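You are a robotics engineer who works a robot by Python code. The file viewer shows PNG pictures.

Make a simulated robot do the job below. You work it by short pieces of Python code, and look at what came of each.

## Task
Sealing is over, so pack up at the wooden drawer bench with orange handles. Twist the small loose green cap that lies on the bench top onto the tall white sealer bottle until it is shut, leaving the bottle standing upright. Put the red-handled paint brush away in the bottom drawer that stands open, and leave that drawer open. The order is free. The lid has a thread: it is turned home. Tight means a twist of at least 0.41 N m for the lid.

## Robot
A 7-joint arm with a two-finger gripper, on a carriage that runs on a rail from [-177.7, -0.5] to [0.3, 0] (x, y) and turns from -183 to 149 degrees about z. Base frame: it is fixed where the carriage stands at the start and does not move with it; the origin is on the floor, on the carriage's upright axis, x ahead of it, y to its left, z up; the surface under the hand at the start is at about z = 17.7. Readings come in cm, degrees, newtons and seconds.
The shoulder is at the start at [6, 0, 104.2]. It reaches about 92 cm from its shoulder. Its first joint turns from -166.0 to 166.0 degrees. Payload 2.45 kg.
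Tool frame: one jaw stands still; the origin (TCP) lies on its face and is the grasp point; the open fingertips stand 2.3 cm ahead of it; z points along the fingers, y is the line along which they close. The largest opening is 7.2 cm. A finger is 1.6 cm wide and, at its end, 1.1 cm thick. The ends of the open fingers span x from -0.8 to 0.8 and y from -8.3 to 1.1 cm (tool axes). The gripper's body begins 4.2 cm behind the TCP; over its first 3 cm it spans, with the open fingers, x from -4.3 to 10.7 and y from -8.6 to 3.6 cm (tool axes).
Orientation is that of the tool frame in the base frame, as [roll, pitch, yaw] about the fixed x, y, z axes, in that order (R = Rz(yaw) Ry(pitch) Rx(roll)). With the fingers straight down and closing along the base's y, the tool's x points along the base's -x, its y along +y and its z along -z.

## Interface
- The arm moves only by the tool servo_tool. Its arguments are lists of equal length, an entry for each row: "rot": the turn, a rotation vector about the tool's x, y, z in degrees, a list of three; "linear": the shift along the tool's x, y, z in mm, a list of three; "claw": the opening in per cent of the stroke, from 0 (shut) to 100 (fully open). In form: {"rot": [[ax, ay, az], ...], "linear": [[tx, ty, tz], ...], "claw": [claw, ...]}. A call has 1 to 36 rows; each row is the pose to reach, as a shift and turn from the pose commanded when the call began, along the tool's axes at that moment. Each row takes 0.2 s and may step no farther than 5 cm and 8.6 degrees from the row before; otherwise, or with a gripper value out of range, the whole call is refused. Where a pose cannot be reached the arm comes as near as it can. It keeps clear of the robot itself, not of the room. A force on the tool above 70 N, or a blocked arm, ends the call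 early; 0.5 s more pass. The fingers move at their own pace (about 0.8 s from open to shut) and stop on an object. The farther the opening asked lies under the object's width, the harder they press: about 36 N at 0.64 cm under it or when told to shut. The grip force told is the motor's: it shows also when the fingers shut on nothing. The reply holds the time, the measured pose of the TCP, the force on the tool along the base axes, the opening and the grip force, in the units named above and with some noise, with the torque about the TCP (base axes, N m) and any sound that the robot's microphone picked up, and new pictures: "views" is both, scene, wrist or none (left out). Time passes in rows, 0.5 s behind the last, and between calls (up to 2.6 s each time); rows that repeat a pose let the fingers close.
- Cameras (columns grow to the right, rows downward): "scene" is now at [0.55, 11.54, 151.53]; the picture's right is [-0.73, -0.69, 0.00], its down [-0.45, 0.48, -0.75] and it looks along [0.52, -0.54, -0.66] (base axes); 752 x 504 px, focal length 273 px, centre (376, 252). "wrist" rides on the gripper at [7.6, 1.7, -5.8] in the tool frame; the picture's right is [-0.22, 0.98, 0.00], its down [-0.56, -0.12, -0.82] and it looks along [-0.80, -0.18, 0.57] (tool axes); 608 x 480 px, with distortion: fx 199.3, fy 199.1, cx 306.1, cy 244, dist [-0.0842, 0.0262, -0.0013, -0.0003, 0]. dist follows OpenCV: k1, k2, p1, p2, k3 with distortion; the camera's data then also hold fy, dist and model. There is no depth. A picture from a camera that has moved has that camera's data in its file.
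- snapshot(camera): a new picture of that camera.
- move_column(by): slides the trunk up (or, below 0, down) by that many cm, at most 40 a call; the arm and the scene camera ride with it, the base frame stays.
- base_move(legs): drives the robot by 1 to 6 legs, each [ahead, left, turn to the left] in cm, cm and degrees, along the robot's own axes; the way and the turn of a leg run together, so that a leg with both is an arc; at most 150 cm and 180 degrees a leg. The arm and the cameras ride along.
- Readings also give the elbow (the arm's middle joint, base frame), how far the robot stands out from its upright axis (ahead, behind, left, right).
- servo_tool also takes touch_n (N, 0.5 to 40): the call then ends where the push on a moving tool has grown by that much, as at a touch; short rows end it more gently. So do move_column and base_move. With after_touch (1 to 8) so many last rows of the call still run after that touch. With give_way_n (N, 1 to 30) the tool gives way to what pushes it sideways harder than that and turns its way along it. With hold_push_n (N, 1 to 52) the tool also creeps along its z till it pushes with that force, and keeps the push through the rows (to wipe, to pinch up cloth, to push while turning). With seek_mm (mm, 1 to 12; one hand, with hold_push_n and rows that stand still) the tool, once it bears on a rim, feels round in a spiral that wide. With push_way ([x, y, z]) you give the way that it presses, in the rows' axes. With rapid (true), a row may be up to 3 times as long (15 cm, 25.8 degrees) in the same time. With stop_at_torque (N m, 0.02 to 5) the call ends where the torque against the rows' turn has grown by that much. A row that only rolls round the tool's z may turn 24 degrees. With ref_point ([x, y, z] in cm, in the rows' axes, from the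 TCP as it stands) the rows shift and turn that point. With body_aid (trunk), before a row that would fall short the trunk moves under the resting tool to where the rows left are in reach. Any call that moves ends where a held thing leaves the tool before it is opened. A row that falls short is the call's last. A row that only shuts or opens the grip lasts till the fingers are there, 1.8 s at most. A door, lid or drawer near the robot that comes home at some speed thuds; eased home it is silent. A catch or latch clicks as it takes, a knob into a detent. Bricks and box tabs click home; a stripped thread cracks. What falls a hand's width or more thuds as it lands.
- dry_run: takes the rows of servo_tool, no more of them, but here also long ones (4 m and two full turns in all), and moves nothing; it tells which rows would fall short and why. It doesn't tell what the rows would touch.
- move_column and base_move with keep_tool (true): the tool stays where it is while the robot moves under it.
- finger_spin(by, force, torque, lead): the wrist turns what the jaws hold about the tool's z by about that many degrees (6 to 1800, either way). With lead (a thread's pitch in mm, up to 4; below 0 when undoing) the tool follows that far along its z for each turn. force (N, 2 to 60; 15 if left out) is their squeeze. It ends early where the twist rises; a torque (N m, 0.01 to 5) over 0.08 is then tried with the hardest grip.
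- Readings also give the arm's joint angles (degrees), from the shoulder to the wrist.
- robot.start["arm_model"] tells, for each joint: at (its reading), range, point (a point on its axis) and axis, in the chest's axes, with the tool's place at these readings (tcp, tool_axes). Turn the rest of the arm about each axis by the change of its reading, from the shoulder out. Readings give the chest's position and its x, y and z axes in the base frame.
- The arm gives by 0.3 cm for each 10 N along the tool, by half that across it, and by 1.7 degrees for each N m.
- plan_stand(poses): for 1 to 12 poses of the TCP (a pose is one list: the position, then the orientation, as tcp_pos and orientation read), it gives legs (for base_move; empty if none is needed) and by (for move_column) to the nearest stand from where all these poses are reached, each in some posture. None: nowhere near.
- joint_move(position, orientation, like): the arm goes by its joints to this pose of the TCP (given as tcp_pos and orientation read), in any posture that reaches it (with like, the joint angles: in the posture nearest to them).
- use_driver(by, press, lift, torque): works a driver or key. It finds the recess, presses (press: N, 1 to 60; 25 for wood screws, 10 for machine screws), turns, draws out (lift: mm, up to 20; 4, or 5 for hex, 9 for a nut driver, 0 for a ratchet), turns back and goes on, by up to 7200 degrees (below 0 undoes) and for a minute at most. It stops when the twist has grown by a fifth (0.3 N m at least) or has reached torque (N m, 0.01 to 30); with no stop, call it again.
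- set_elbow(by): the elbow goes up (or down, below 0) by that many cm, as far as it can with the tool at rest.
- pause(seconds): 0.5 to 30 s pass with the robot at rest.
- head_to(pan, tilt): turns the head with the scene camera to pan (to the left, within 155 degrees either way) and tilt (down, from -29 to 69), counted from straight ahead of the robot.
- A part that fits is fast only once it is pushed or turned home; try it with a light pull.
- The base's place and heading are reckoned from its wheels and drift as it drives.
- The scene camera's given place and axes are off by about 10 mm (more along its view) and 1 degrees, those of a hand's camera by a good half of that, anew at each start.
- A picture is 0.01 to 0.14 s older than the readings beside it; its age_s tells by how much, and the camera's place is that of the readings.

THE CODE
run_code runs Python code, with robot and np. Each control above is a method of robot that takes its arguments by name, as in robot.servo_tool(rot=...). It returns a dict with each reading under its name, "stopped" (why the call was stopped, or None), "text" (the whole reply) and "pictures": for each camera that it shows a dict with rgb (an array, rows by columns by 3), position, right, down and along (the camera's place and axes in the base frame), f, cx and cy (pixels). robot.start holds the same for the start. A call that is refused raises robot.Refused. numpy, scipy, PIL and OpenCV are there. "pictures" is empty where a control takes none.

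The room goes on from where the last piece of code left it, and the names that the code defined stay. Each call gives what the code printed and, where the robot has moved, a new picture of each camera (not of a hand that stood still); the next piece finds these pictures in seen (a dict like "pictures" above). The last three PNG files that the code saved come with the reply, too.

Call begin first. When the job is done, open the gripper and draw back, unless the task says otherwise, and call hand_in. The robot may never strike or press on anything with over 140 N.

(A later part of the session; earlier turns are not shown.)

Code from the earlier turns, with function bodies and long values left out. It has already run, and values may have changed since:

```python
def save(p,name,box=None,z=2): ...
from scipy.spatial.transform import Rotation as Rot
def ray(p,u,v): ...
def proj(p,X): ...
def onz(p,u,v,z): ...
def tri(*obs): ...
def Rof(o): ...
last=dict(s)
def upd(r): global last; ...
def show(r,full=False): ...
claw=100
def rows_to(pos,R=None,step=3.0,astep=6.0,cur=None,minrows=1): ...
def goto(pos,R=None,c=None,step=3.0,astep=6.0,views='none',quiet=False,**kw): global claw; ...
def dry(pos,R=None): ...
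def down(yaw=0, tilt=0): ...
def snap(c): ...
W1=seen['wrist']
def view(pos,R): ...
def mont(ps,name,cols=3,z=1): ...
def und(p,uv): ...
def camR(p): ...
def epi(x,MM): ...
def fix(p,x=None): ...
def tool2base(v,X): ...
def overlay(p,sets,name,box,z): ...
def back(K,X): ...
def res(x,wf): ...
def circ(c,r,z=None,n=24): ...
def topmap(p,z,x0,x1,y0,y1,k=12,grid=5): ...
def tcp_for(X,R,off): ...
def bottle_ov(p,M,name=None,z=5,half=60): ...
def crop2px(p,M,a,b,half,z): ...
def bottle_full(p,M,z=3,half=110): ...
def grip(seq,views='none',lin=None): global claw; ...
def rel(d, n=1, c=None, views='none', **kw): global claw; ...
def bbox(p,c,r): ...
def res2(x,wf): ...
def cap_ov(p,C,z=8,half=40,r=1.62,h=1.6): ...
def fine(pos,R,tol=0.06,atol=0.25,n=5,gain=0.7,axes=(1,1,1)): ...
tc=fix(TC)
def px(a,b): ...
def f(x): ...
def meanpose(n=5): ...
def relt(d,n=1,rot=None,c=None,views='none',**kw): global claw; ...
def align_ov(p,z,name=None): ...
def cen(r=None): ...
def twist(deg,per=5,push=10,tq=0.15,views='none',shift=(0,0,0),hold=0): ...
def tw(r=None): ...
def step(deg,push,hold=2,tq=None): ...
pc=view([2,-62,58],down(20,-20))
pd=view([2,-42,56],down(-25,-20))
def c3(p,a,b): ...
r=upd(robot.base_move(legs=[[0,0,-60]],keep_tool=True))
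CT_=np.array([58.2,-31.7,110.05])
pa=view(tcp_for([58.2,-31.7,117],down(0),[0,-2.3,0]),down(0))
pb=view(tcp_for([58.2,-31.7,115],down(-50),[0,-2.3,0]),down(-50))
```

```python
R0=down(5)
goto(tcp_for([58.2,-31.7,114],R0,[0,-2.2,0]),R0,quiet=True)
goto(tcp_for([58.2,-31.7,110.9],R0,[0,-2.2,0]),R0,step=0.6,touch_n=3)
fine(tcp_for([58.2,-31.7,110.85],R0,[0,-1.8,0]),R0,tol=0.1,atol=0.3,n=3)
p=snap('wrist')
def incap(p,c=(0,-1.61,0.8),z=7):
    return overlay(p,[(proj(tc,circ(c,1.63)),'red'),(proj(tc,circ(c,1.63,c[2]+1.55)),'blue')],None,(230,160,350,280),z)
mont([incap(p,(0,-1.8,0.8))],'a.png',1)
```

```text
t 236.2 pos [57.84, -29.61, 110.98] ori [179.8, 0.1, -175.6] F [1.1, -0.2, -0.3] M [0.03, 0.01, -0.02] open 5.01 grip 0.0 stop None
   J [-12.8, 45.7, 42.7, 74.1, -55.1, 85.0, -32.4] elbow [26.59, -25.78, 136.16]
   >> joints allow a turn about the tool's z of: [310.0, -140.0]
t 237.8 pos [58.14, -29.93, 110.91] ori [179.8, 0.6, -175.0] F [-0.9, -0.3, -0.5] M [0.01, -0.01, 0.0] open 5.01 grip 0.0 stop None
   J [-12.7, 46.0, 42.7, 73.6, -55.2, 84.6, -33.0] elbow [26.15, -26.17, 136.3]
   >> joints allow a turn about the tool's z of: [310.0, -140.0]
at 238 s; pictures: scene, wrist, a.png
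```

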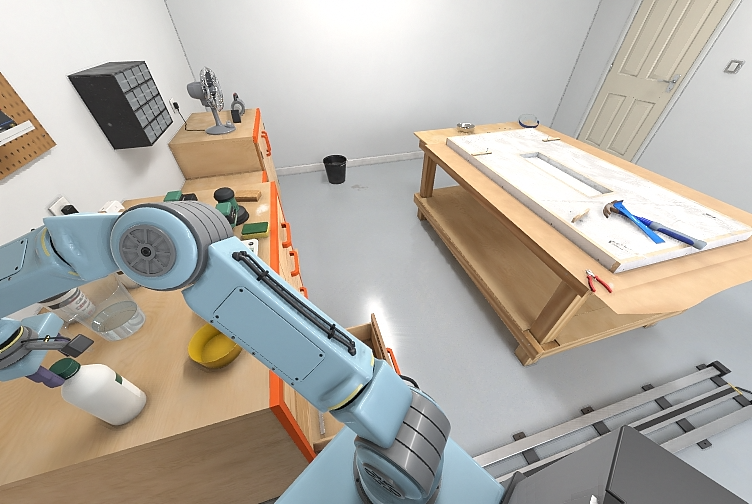

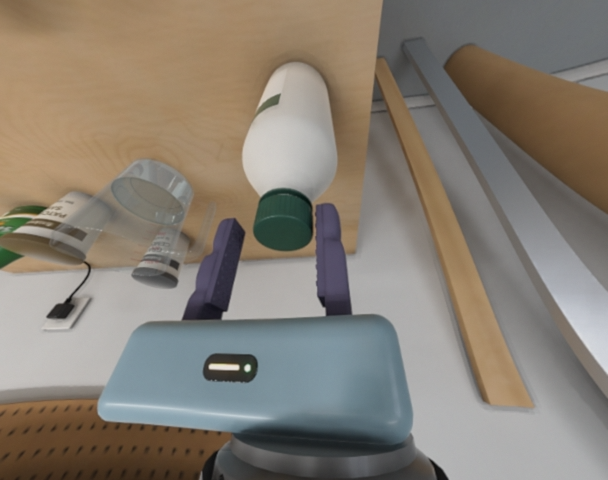

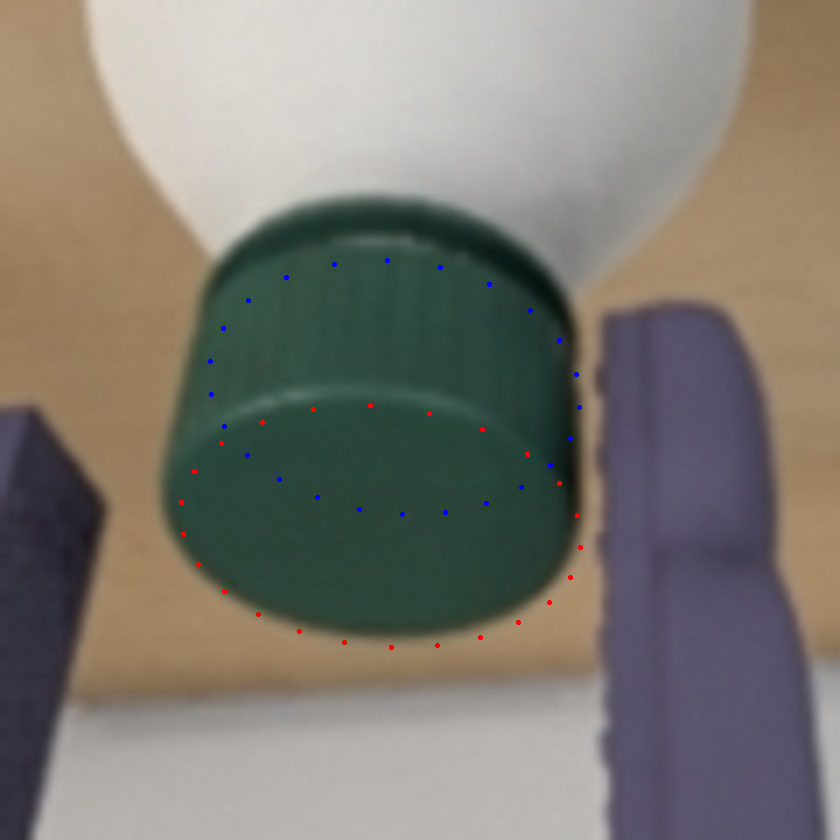

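```python
relt([0.1,-0.2,0.05],2,rot=(Rof(last['orientation']).inv()*R0).as_rotvec(degrees=True),c=58)
r=grip([52,48,44,38,20,0,0,0],views='wrist')
a=incap(r['pictures']['wrist'])
GB=dict(r)
r=rel([0,0,2],4)
r=upd(robot.pause(seconds=1));show(r)
r=rel([0,0,11],8,views='wrist')
mont([a,incap(r['pictures']['wrist'])],'a.png',2)
```

```text
t 238.4 pos [58.0, -29.98, 110.64] ori [-179.8, -0.1, -175.0] F [-1.0, 0.7, -0.2] M [-0.01, -0.02, 0.01] open 4.22 grip 0.1 stop None
   J [-12.9, 46.0, 42.2, 73.5, -55.6, 85.2, -33.3] elbow [26.29, -25.9, 136.07]
   >> joints allow a turn about the tool's z of: [320.0, -140.0]
t 241.0 pos [58.0, -30.03, 110.64] ori [-179.8, -0.1, -175.0] F [-0.2, -0.1, -0.6] M [0.0, 0.04, 0.01] open 3.25 grip 33.8 stop None
   J [-12.9, 46.0, 42.2, 73.5, -55.6, 85.3, -33.3] elbow [26.29, -25.9, 136.07]
   >> mean force: [0.03, -0.09, 0.13]
   >> joints allow a turn about the tool's z of: [320.0, -140.0]
t 242.1 pos [58.06, -30.01, 112.69] ori [-179.9, -0.1, -175.0] F [0.3, 0.5, -3.6] M [0.03, 0.0, 0.01] open 3.25 grip 34.1 stop None
   J [-12.9, 45.3, 43.2, 71.3, -56.6, 88.9, -35.3] elbow [26.5, -25.58, 136.35]
   >> joints allow a turn about the tool's z of: [310.0, -140.0]
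t 243.1 pos [58.05, -30.05, 112.68] ori [-179.9, -0.1, -175.0] F [0.4, -0.6, -4.5] M [0.06, -0.01, -0.01] open 3.25 grip 34.0 stop None
   J [-12.9, 45.4, 43.2, 71.3, -56.6, 88.9, -35.3] elbow [26.5, -25.58, 136.35]
   >> mean force: [-0.09, -0.01, -3.57]
t 245.2 pos [58.26, -30.04, 123.83] ori [-179.9, -0.1, -175.0] F [0.5, 0.7, -3.3] M [0.07, 0.0, -0.02] open 3.25 grip 33.9 stop None
   J [-18.1, 41.6, 38.8, 54.6, -60.5, 110.5, -51.3] elbow [26.55, -22.51, 137.82]
   >> joints allow a turn about the tool's z of: [240.0, -120.0]
at 245 s; pictures: scene, wrist, a.png
```

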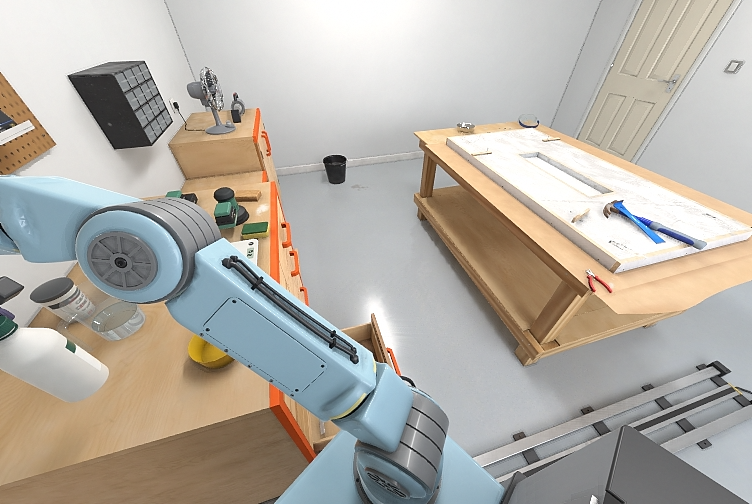

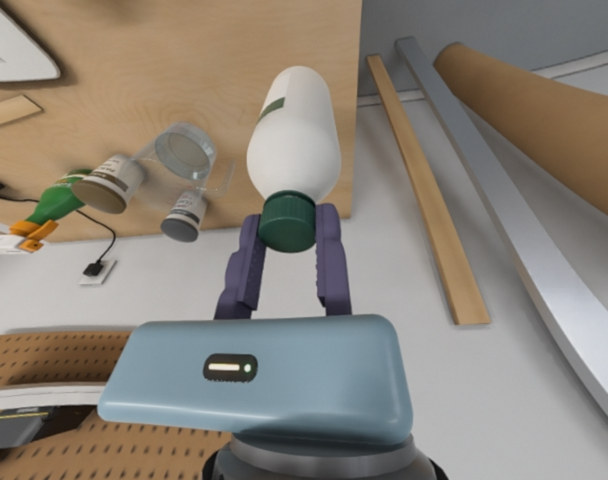

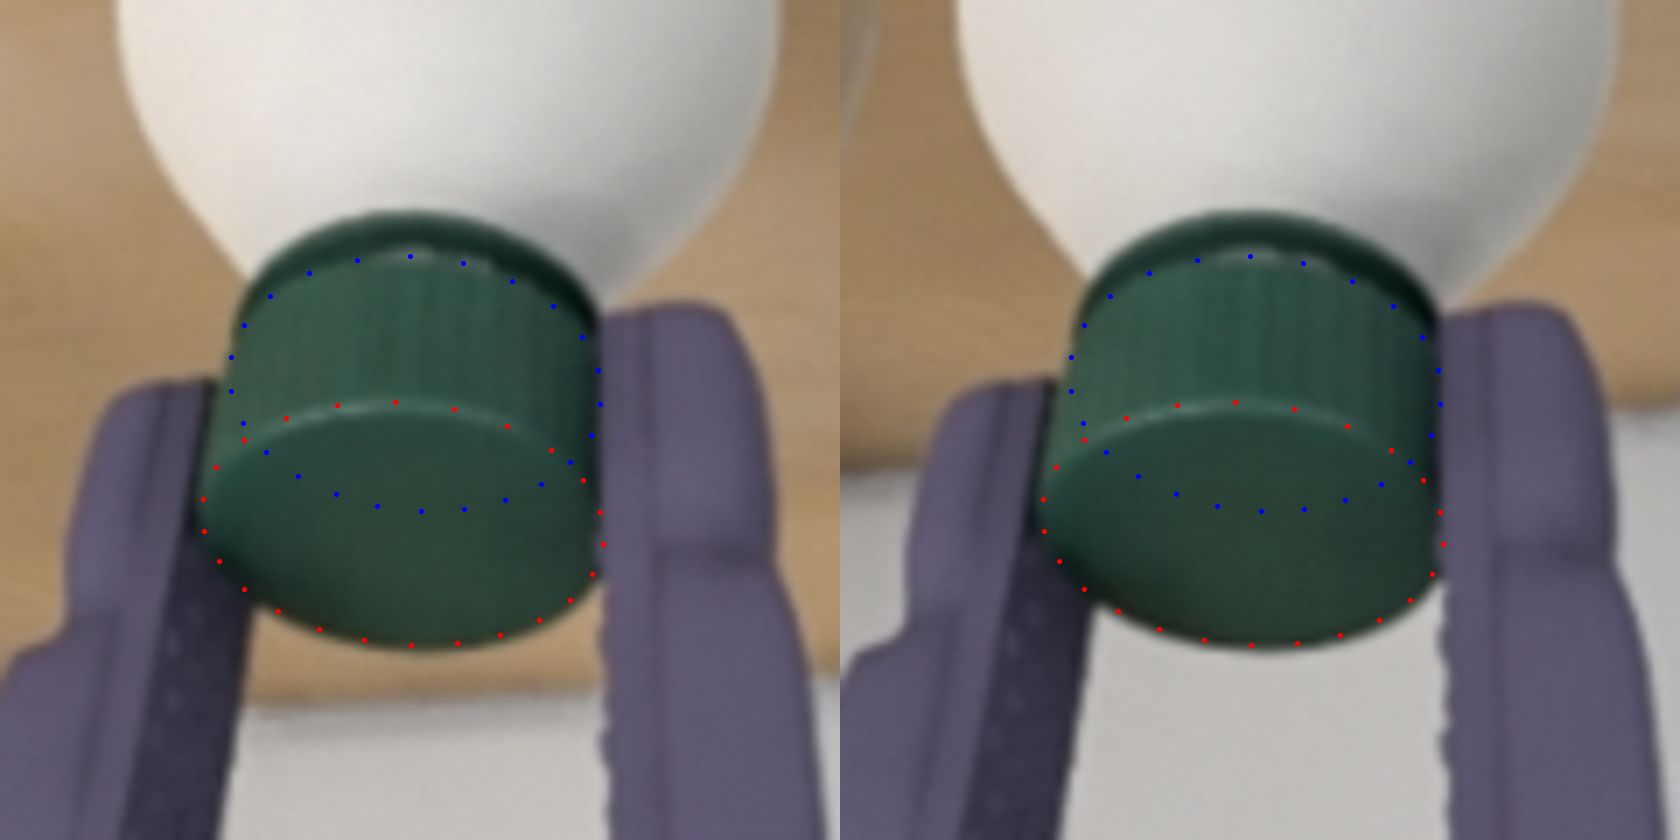

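```python
goto([20,-45,123],R0,step=2,quiet=True)
goto([-3,-62,121],R0,step=2,quiet=True)
r=goto([-3,-62,112],R0,step=2)
r=upd(robot.move_column(by=-38));show(r);print(r['chest position'])
```

```text
t 254.9 pos [-2.91, -61.88, 112.0] ori [-179.9, -0.1, -175.0] F [-0.1, 0.8, -3.6] M [0.07, -0.01, -0.01] open 3.25 grip 34.3 stop None
   J [56.8, 38.3, 33.9, 81.4, -44.6, 79.0, -106.7] elbow [-7.14, -30.7, 139.49]
   >> joints allow a turn about the tool's z of: [360.0, -70.0]
t 259.8 pos [-2.87, -61.98, 73.95] ori [-180.0, -0.1, -175.0] F [0.3, 0.2, -3.9] M [0.1, 0.0, -0.03] open 3.25 grip 33.8 stop None
   J [57.8, 38.7, 35.7, 81.4, -46.0, 79.6, -106.0] elbow [-7.59, -30.78, 101.74]
[-0.01, 0.05, 71.72]
at 260 s; pictures: scene, wrist
```

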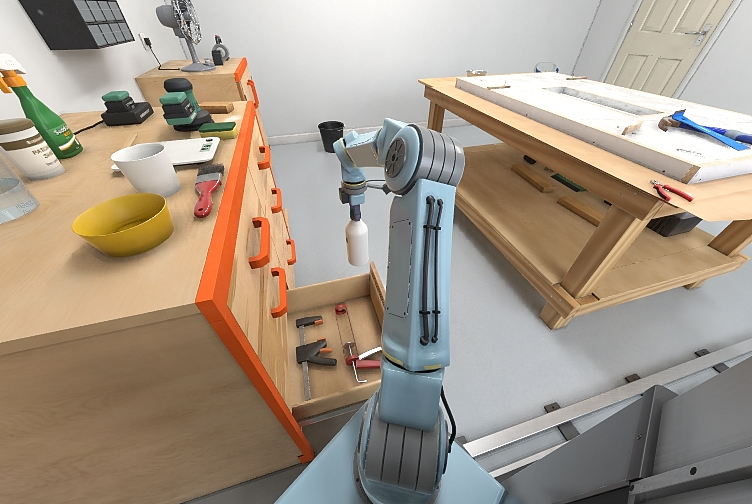

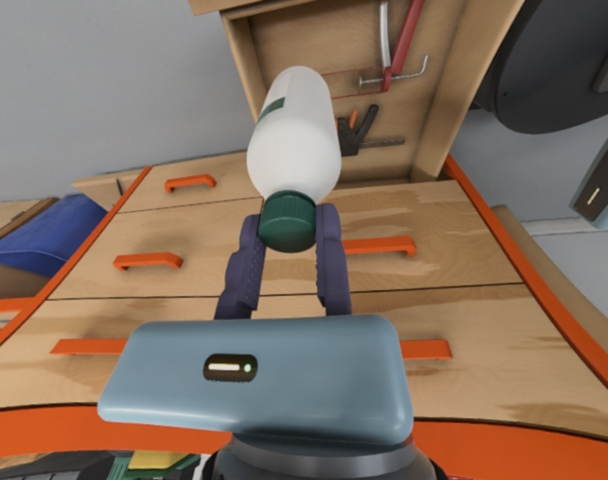

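```python
r=upd(robot.move_column(by=-12));show(r);print(r['chest position'])
r=goto([-3.3,-66,60],R0,step=1.5,views='wrist')
p=r['pictures']['wrist']
mont([topmap(fix(p),17.7,-20,35,-85,-20,12),topmap(fix(p),31.8,-20,35,-85,-20,12)],'a.png',2)
dry([-3.3,-70,38.4],R0)
```

```text
t 262.0 pos [-2.87, -61.87, 62.17] ori [-179.9, -0.1, -175.0] F [-0.3, -0.3, -4.2] M [0.05, 0.01, 0.0] open 3.25 grip 33.7 stop None
   J [57.6, 38.6, 35.4, 81.3, -45.8, 79.5, -106.1] elbow [-7.84, -30.92, 89.73]
[-0.02, -0.02, 59.68]
t 263.3 pos [-3.29, -65.95, 59.95] ori [-179.9, -0.1, -175.0] F [-0.1, 0.1, -3.1] M [0.04, -0.01, -0.04] open 3.25 grip 34.0 stop None
   J [54.0, 45.3, 33.1, 72.0, -48.3, 82.3, -108.3] elbow [-7.41, -34.32, 86.25]
   >> joints allow a turn about the tool's z of: [360.0, -70.0]
every row is in reach
at 263 s; pictures: scene, wrist, a.png
```

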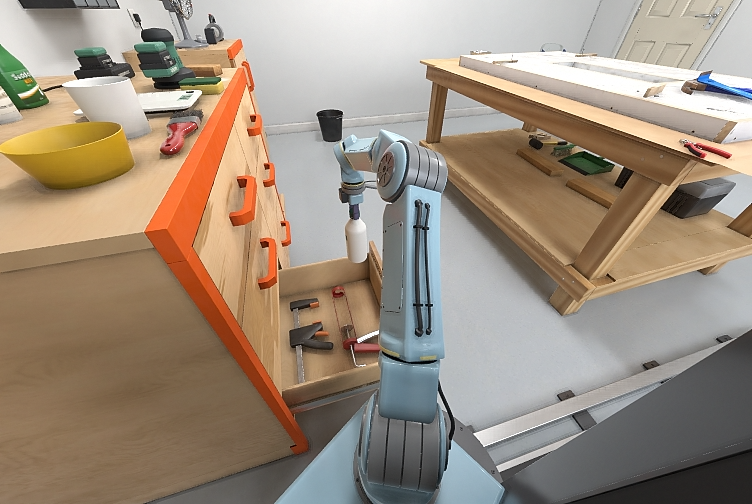

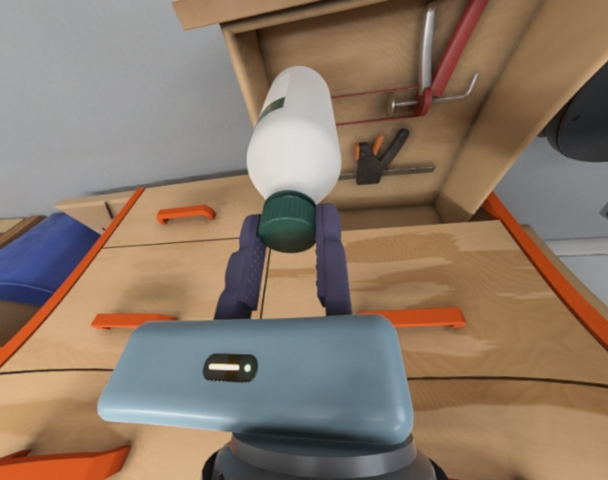

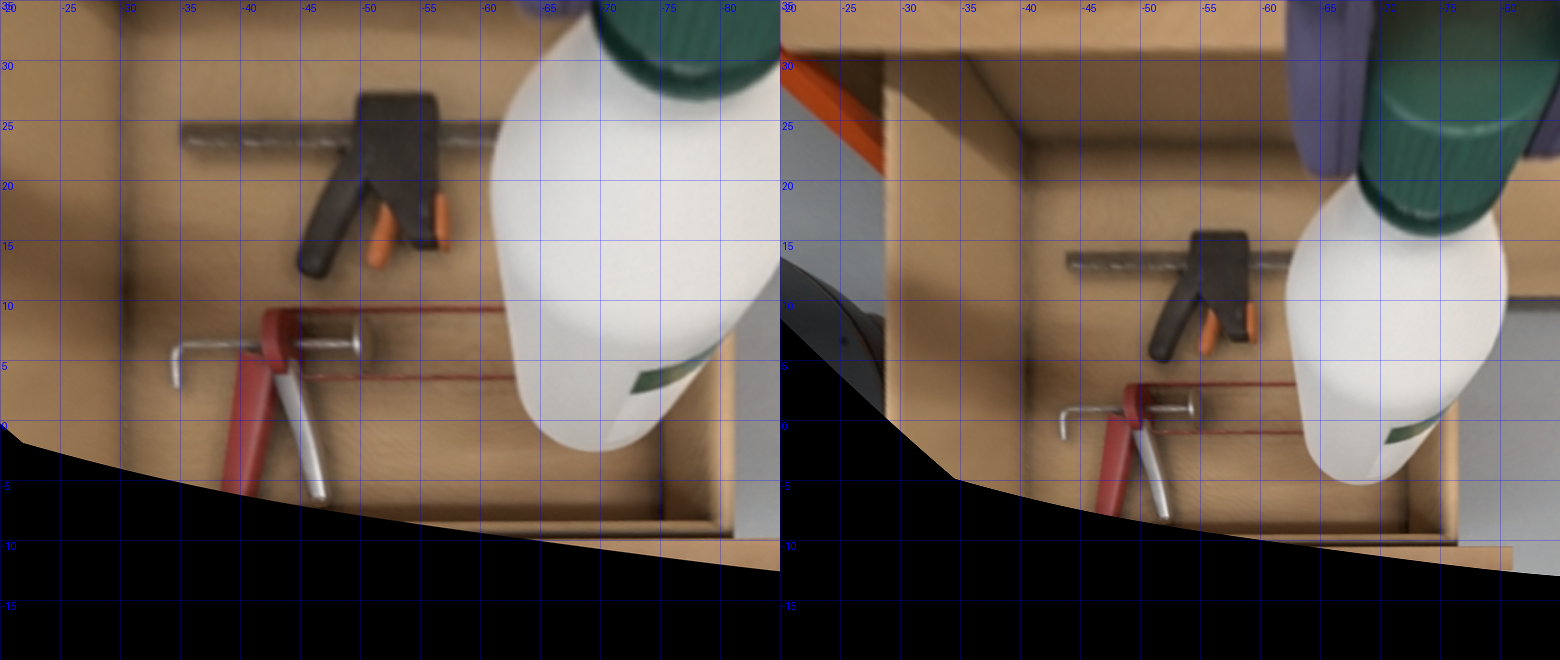

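```python
r=goto([-3.4,-68,50],R0,step=0.5,touch_n=3)
if not r['stopped']: r=goto([-3.4,-68,39.4],R0,step=0.5,touch_n=3)
if not r['stopped']: r=rel([0,0,-2],20,touch_n=3,views='both')
```

```text
t 267.8 pos [-3.4, -67.96, 49.86] ori [179.7, 0.2, -175.0] F [0.8, 0.9, -3.2] M [0.04, 0.0, 0.01] open 3.25 grip 34.1 stop None
   J [52.3, 54.3, 30.8, 72.0, -48.0, 72.2, -103.1] elbow [-7.73, -38.14, 80.92]
   >> joints allow a turn about the tool's z of: [360.0, -70.0]
t 272.4 pos [-3.29, -68.02, 39.48] ori [-180.0, 0.1, -174.9] F [-0.6, -0.1, -4.0] M [0.07, 0.02, -0.04] open 3.25 grip 34.1 stop None
   J [51.7, 63.2, 29.4, 73.6, -50.0, 60.5, -95.7] elbow [-8.71, -40.93, 75.44]
   >> joints allow a turn about the tool's z of: [360.0, -80.0]
t 275.5 pos [-3.42, -67.97, 38.42] ori [-180.0, 0.1, -174.9] F [0.3, -1.5, -2.7] M [0.07, -0.01, 0.03] open 3.25 grip 34.2 stop stopped in row 13: the force on the tool changed by as much as was asked; the commanded pose now lies on the row's line, as far along as the tool got
   J [51.6, 64.0, 29.1, 73.5, -50.0, 59.6, -95.3] elbow [-8.74, -41.29, 74.75]
   >> joints allow a turn about the tool's z of: [350.0, -80.0]
   >> stopped in row 13: the force on the tool changed by as much as was asked; the commanded pose now lies on the row's line, as far along as the tool got
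at 276 s; pictures: scene, wrist
```

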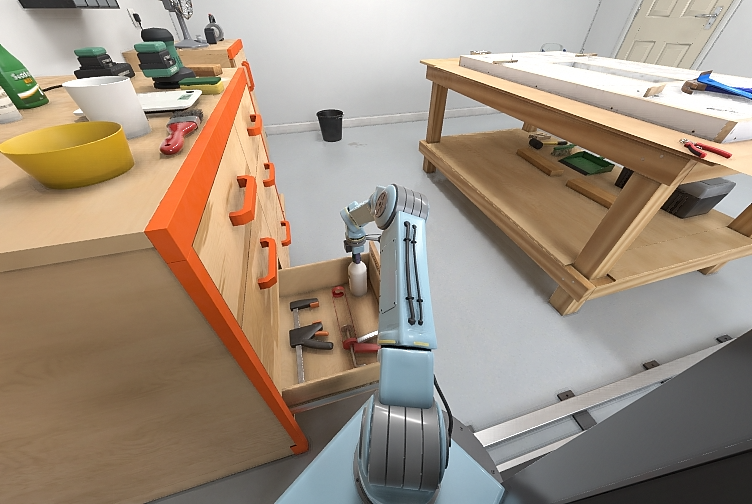

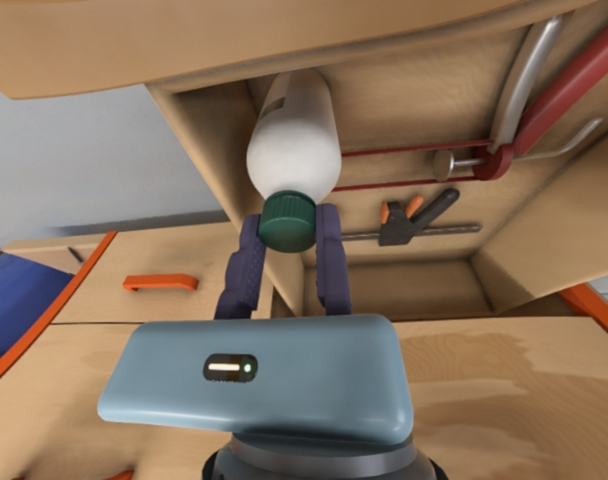

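```python
rel([0,0,0.28],2)
r=rel([0,-2.6,0],26,touch_n=2.5,views='wrist')
r=upd(robot.pause(seconds=1));show(r)
```

```text
t 276.3 pos [-3.28, -68.0, 38.65] ori [-180.0, 0.2, -174.9] F [-0.7, -0.3, -3.7] M [0.07, -0.01, 0.02] open 3.25 grip 33.5 stop None
   J [51.6, 63.7, 29.1, 73.6, -49.9, 59.9, -95.4] elbow [-8.61, -41.2, 74.37]
   >> joints allow a turn about the tool's z of: [350.0, -80.0]
t 281.6 pos [-3.26, -70.09, 38.69] ori [179.9, 0.2, -174.9] F [0.1, 0.2, -3.6] M [0.11, 0.01, 0.01] open 3.25 grip 33.8 stop stopped in row 24: the force on the tool changed by as much as was asked; the commanded pose now lies on the row's line, as far along as the tool got
   J [49.9, 66.4, 28.8, 66.5, -49.9, 64.3, -99.1] elbow [-7.89, -42.2, 73.05]
   >> joints allow a turn about the tool's z of: [350.0, -80.0]
   >> stopped in row 24: the force on the tool changed by as much as was asked; the commanded pose now lies on the row's line, as far along as the tool got
t 282.7 pos [-3.26, -70.17, 38.8] ori [-180.0, 0.2, -174.9] F [-0.2, 0.3, -3.1] M [0.11, -0.01, -0.04] open 3.25 grip 33.7 stop None
   J [50.0, 66.3, 28.8, 66.6, -49.9, 64.2, -99.1] elbow [-7.84, -42.14, 73.24]
   >> mean force: [-0.02, 1.05, -3.37]
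at 283 s; pictures: scene, wrist
```

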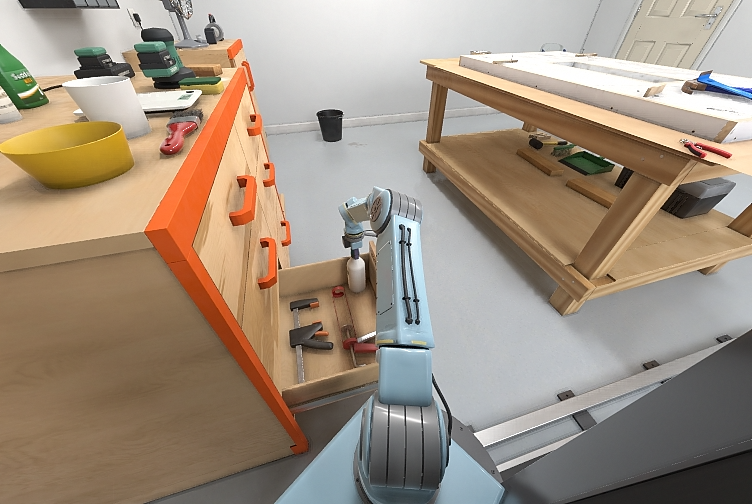

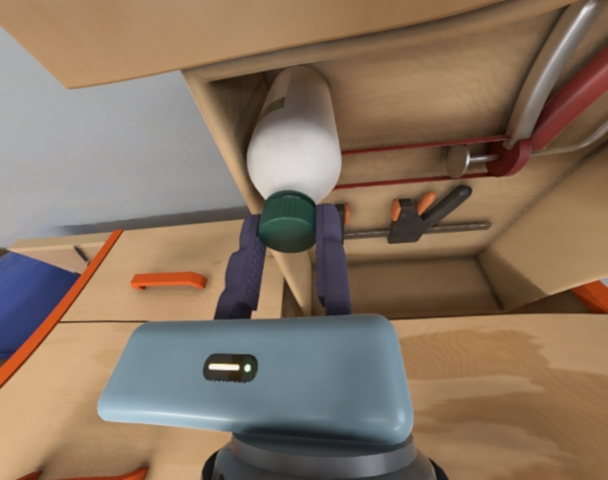

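```python
REF=[0,-1.62,1.55]
def step2(deg,push,shift=(0,0,0),hold=0,per=1.5,tq=None):
    n=max(1,int(np.ceil(abs(deg)/per)))
    dt=Rof(last['orientation']).inv().apply(shift)*10
    rot=[[0,0,deg*(i+1)/n] for i in range(n)]+[[0,0,deg]]*hold
    lin=[list(map(float,dt*min(1,(i+1)/n))) for i in range(n+hold)]
    kw={'stop_at_torque':tq} if tq else {}
    r=upd(robot.servo_tool(rot=rot,linear=lin,claw=[claw]*len(rot),ref_point=REF,hold_push_n=push,views='wrist',**kw))
    extra=[l for l in r['text'].split('\n') if not l.startswith(('time','tcp_pos','orientation','ft_force','moment','opening','grip_force','joint','elbow','trunk travel','robot x','stands out','chest','head pan','mean force'))]
    print('ori',r['orientation'],'c',cen(),'F',r['ft_force'],'M',r['moment'],'twist %.3f'%tw(),'open',r['opening'],extra)
    return r
step2(0,8,hold=8)
step2(0,22,hold=6)
step2(0,36,hold=6)
for k in range(5):
    r=step2(0,36,shift=(0,-0.1,0),hold=1)
    if r['ft_force'][1]>14: break
```

```text
ori [-180.0, 0.1, -175.0] c [ -3.07 -71.72  36.81] F [1.2, 1.7, 4.0] M [0.14, 0.03, 0.01] twist -0.012 open 3.25 []
ori [-179.8, 0.1, -174.9] c [ -3.05 -71.73  36.81] F [2.3, 4.6, 19.4] M [0.21, 0.09, 0.06] twist 0.016 open 3.25 []
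ori [-179.6, 0.0, -174.9] c [ -3.07 -71.73  36.79] F [2.1, 12.8, 33.6] M [0.19, 0.11, 0.11] twist 0.057 open 3.25 []
ori [-179.8, -0.1, -175.0] c [ -3.07 -71.74  36.8 ] F [1.4, 14.9, 31.7] M [0.16, 0.11, 0.1] twist 0.057 open 3.25 []
at 288 s; pictures: scene, wrist
```

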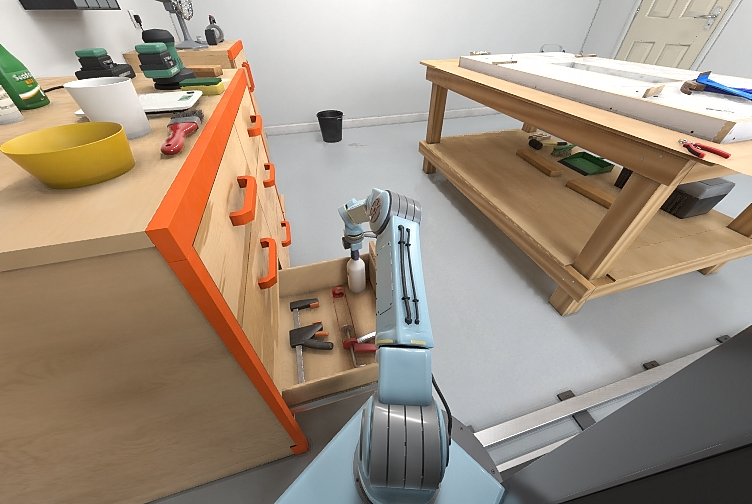

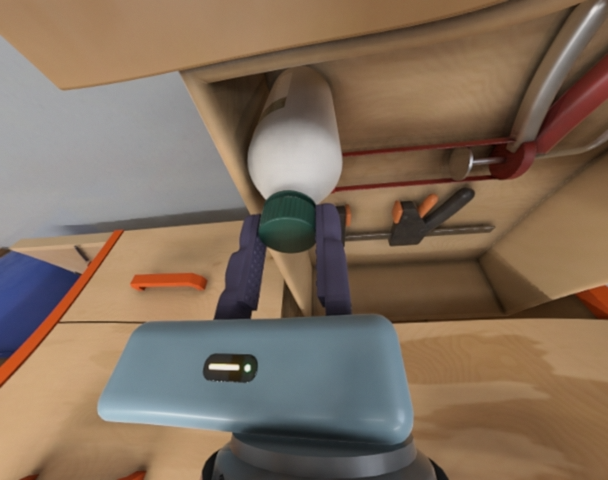

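```python
Ws=[last['pictures']['wrist']]
for k in range(6):
    r=step2(3,39);Ws.append(r['pictures']['wrist'])
    if r['stopped'] or tw()>0.53 or cen()[2]<36.3: break
mont([overlay(w,[],None,(230,50,360,260),4) for w in (Ws[0],Ws[len(Ws)//2],Ws[-1])],'a.png',3)
```

```text
ori [-179.6, -0.2, -176.8] c [ -3.11 -71.88  36.85] F [1.1, 16.7, 37.2] M [0.14, 0.11, 0.48] twist 0.448 open 3.25 []
ori [-179.4, 0.0, -179.7] c [ -3.03 -71.76  36.9 ] F [2.6, 18.1, 35.7] M [0.09, 0.06, 0.55] twist 0.506 open 3.25 []
ori [-179.5, -0.2, 177.3] c [ -2.97 -71.76  36.87] F [2.5, 17.1, 35.9] M [0.12, 0.07, 0.62] twist 0.593 open 3.25 []
at 291 s; pictures: scene, wrist, a.png
```

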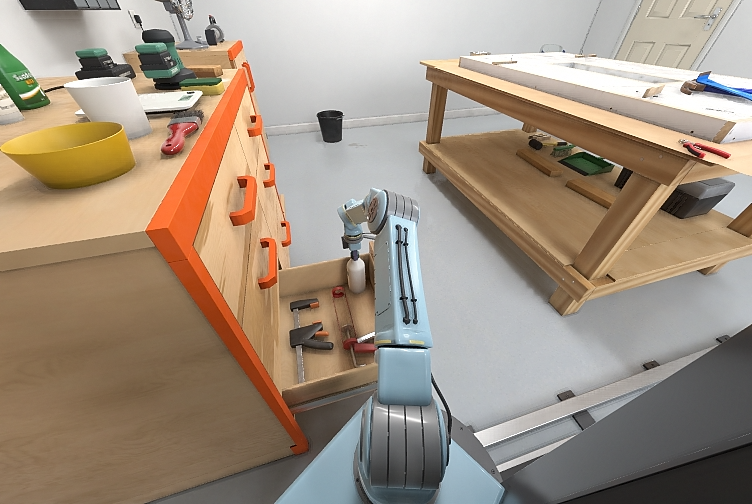

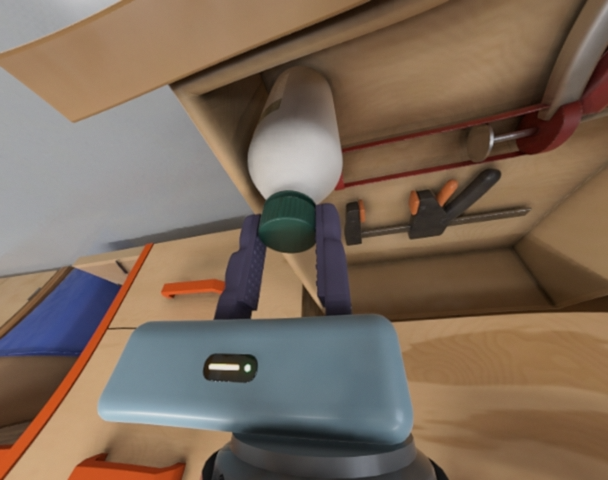

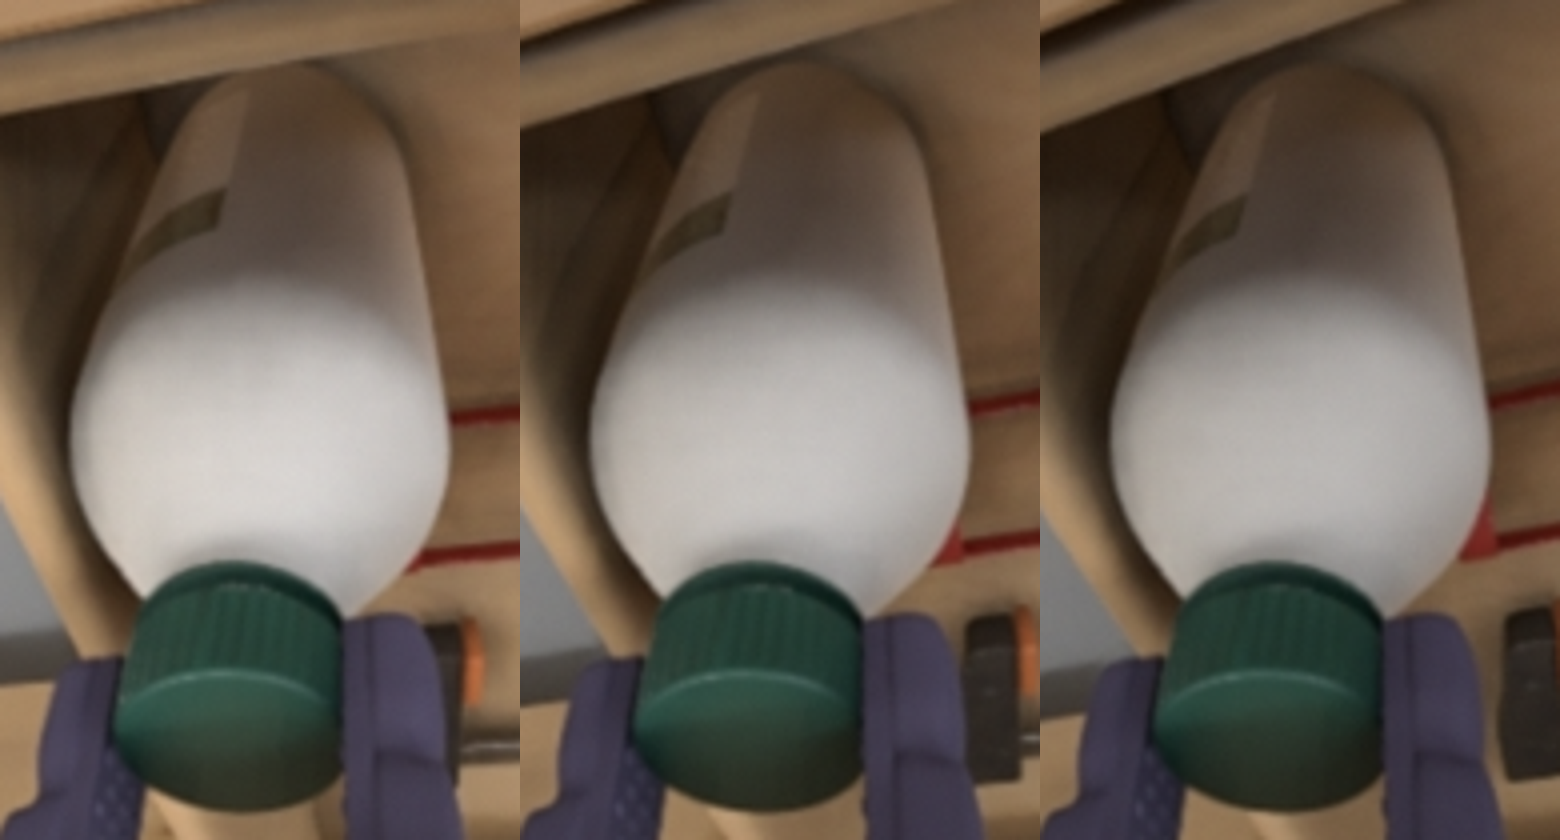

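```python
step2(0,22,hold=6)
step2(0,8,hold=6)
r=step2(0,2,hold=6)
r=rel([0,0.25,0.3],3)
r=rel([0,1.8,0.8],5)
r=rel([0,0,10],10)
r=goto([-3,-64,62],None,step=1.5,views='both')
mont([incap(r['pictures']['wrist'])],'a.png',1)
```

```text
ori [-179.7, -0.1, 176.9] c [ -2.98 -71.75  36.88] F [2.4, 10.7, 19.5] M [0.04, 0.04, 0.37] twist 0.341 open 3.25 []
ori [-179.8, 0.0, 176.8] c [ -3.   -71.75  36.89] F [3.3, 5.8, 4.2] M [-0.04, -0.02, 0.23] twist 0.182 open 3.25 []
ori [179.8, 0.0, 176.4] c [ -3.22 -71.84  36.85] F [0.6, 2.5, -0.4] M [0.16, -0.04, 0.07] twist 0.063 open 3.25 []
t 296.1 pos [-3.21, -70.03, 38.69] ori [-179.9, -0.1, 176.5] F [-0.9, 0.1, -3.7] M [0.08, -0.01, 0.03] open 3.25 grip 34.4 stop None
   J [49.0, 65.8, 26.7, 67.0, -47.7, 63.0, -90.8] elbow [-7.52, -42.1, 73.58]
   >> joints allow a turn about the tool's z of: [340.0, -90.0]
t 297.5 pos [-3.18, -68.21, 39.45] ori [-180.0, -0.1, 176.3] F [-0.6, -0.8, -3.5] M [0.08, 0.01, -0.02] open 3.25 grip 33.9 stop None
   J [50.2, 62.7, 26.9, 73.2, -47.2, 60.0, -88.2] elbow [-7.57, -41.16, 75.43]
   >> joints allow a turn about the tool's z of: [360.0, -90.0]
t 299.9 pos [-3.06, -68.3, 49.51] ori [-180.0, 0.0, 176.3] F [0.5, -0.5, -3.5] M [0.07, -0.02, -0.07] open 3.25 grip 33.3 stop None
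   J [50.5, 54.3, 28.0, 71.5, -45.7, 71.0, -94.9] elbow [-7.12, -38.61, 80.65]
   >> joints allow a turn about the tool's z of: [360.0, -80.0]
t 302.1 pos [-3.05, -63.94, 62.01] ori [180.0, -0.1, 176.2] F [-1.5, 0.4, -3.6] M [0.06, -0.03, 0.06] open 3.25 grip 34.1 stop None
   J [54.3, 40.8, 31.6, 75.8, -45.0, 81.9, -100.5] elbow [-6.83, -32.66, 88.35]
   >> joints allow a turn about the tool's z of: [360.0, -80.0]
at 302 s; pictures: scene, wrist, a.png
```

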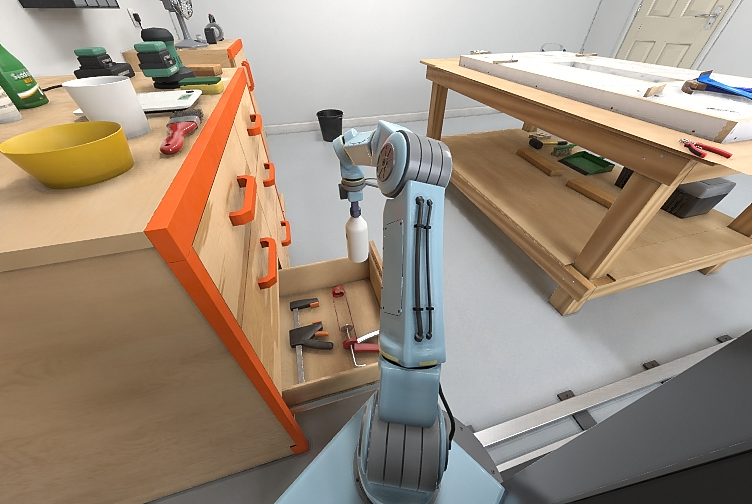

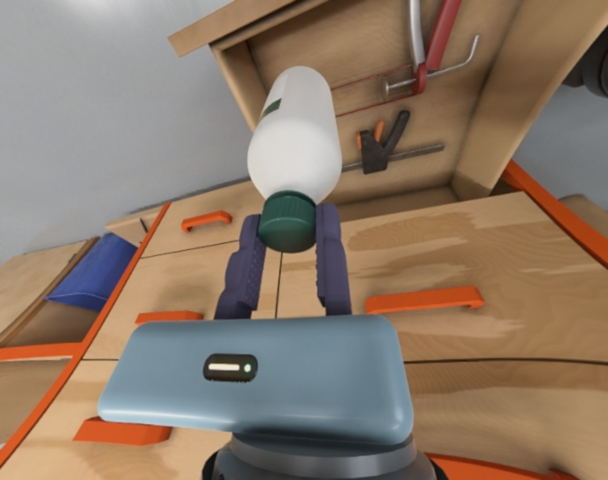

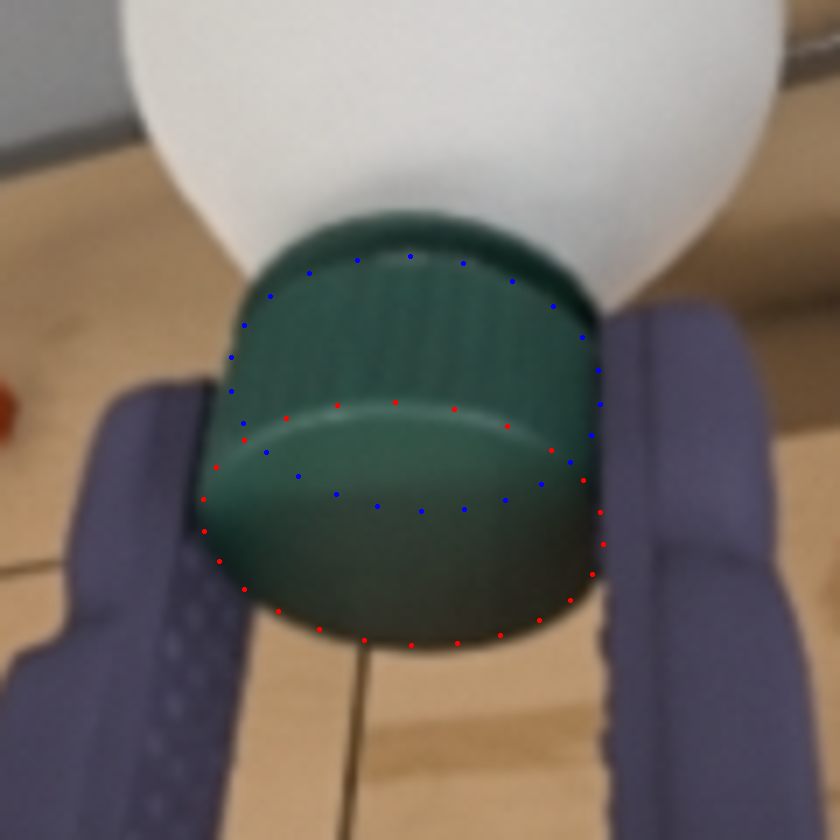

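```python
r=upd(robot.move_column(by=25));r=upd(robot.move_column(by=25));show(r);print(r['chest position'])
Rk=Rof(last['orientation'])
goto([-3,-58,123],Rk,step=2,quiet=True)
R3=Rot.from_euler('z',34,degrees=True)*Rk
goto([20,-45,123],Rot.from_euler('z',17,degrees=True)*Rk,step=2,quiet=True)
T=tcp_for([58,-31.5,110],R3,[0,-1.62,0])
goto([T[0],T[1],122],R3,step=2,quiet=True)
r=goto([T[0],T[1],111.8],R3,step=1)
r=rel([0,0,-2],20,touch_n=3,views='both')
```

```text
t 309.4 pos [-2.97, -63.95, 112.04] ori [-180.0, -0.1, 176.5] F [0.5, -0.8, -3.5] M [0.07, 0.0, -0.02] open 3.25 grip 34.2 stop None
   J [54.2, 40.9, 31.7, 75.6, -45.2, 82.2, -100.6] elbow [-6.68, -32.61, 138.09]
[-0.01, -0.06, 109.56]
t 321.7 pos [57.29, -29.77, 111.82] ori [179.9, -0.3, -149.5] F [0.1, 0.1, -4.1] M [0.04, 0.01, 0.02] open 3.25 grip 34.2 stop None
   J [-10.5, 45.6, 46.4, 74.5, -58.2, 87.4, -58.3] elbow [25.41, -26.75, 136.26]
   >> joints allow a turn about the tool's z of: [340.0, -120.0]
t 325.1 pos [57.22, -29.8, 110.8] ori [-180.0, -0.2, -149.3] F [0.4, 0.2, -1.9] M [-0.02, -0.03, -0.01] open 3.25 grip 34.2 stop stopped in row 15: the force on the tool changed by as much as was asked; the commanded pose now lies on the row's line, as far along as the tool got
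   J [-10.3, 46.1, 46.2, 75.8, -58.0, 85.4, -56.9] elbow [25.42, -26.65, 135.84]
   >> joints allow a turn about the tool's z of: [340.0, -120.0]
   >> stopped in row 15: the force on the tool changed by as much as was asked; the commanded pose now lies on the row's line, as far along as the tool got
at 325 s; pictures: scene, wrist
```

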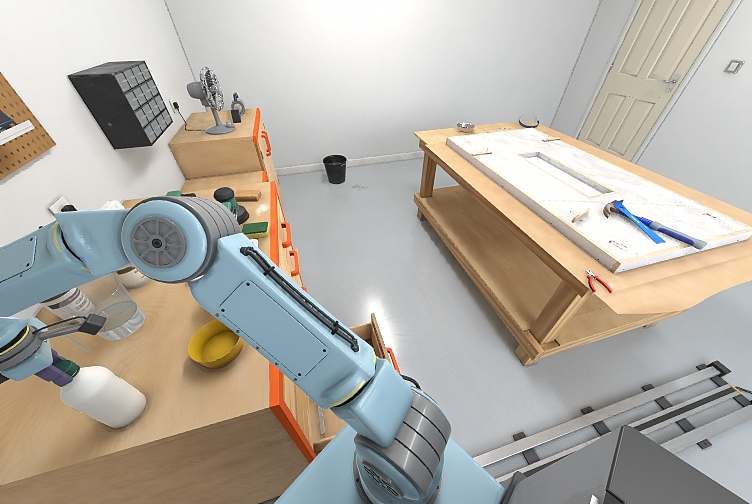

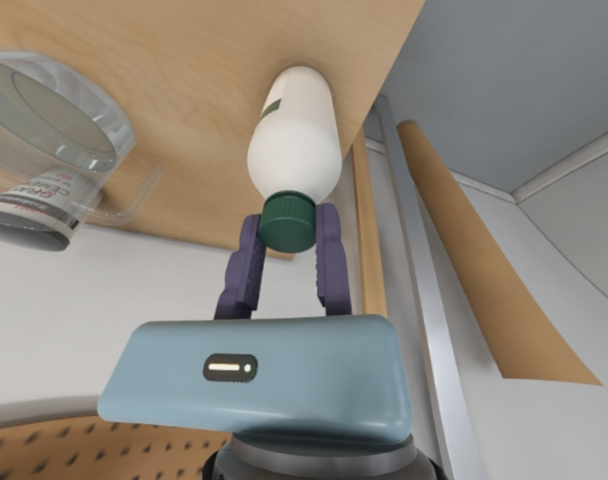

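```python
rel([0,0,-0.08],2)
BC=cen();print(BC)
grip([35,42,46,50,58,70,75])
relt([0,0.6,0],2)
relt([0,0,-7],5)
RB=down(-25,50)
CC=np.array([BC[0],BC[1],109.25])
G=tcp_for(CC,RB,[0,-2.3,1.0])
goto([54,-27,120],down(0,20),quiet=True,step=2,astep=5)
goto(G-RB.apply([0,0,9]),RB,quiet=True,step=2,astep=5)
r=goto(G-RB.apply([0,0,4.5]),RB,step=1.5,touch_n=3,views='wrist')
mont([cap_ov(r['pictures']['wrist'],np.array([BC[0],BC[1],110.05]),half=55,z=7)],'a.png',1)
```

```text
t 325.6 pos [57.22, -29.79, 110.8] ori [-180.0, -0.2, -149.3] F [-0.9, 0.1, -0.2] M [0.01, -0.02, -0.01] open 3.25 grip 34.1 stop None
   J [-10.3, 46.1, 46.2, 75.8, -58.1, 85.4, -56.9] elbow [25.42, -26.65, 135.84]
   >> joints allow a turn about the tool's z of: [340.0, -120.0]
[ 58.04 -31.19 109.25]
t 327.9 pos [57.13, -29.72, 110.67] ori [-180.0, -0.2, -149.3] F [-0.6, -0.1, 1.0] M [0.03, 0.02, -0.02] open 5.42 grip 0.0 stop None
   J [-10.3, 46.1, 46.2, 76.0, -58.0, 85.2, -56.7] elbow [25.42, -26.65, 135.84]
   >> mean force: [-0.39, 0.25, 0.03]
   >> joints allow a turn about the tool's z of: [340.0, -120.0]
t 328.5 pos [56.85, -29.23, 110.62] ori [-180.0, -0.2, -149.3] F [-0.3, 0.2, -0.5] M [0.03, -0.02, 0.0] open 5.39 grip 0.0 stop None
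   J [-10.1, 45.6, 46.4, 77.2, -57.7, 84.4, -55.9] elbow [25.3, -26.88, 136.54]
   >> joints allow a turn about the tool's z of: [340.0, -120.0]
t 330.0 pos [57.07, -29.23, 117.58] ori [-180.0, -0.2, -149.5] F [-0.5, 0.6, -0.5] M [0.01, -0.04, 0.0] open 5.39 grip 0.2 stop None
   J [-12.1, 41.9, 45.3, 69.4, -57.8, 95.7, -64.2] elbow [24.92, -24.59, 138.17]
   >> joints allow a turn about the tool's z of: [340.0, -110.0]
t 337.1 pos [55.23, -27.23, 112.55] ori [-179.6, 50.1, 155.1] F [1.4, 0.1, 0.4] M [0.01, -0.04, -0.01] open 5.39 grip 0.0 stop None
   J [-58.8, 23.5, -27.2, 117.3, -34.6, -13.3, 48.3] elbow [22.38, -7.07, 145.68]
   >> joints allow a turn about the tool's z of: [240.0, -360.0]
at 337 s; pictures: scene, wrist, a.png
```

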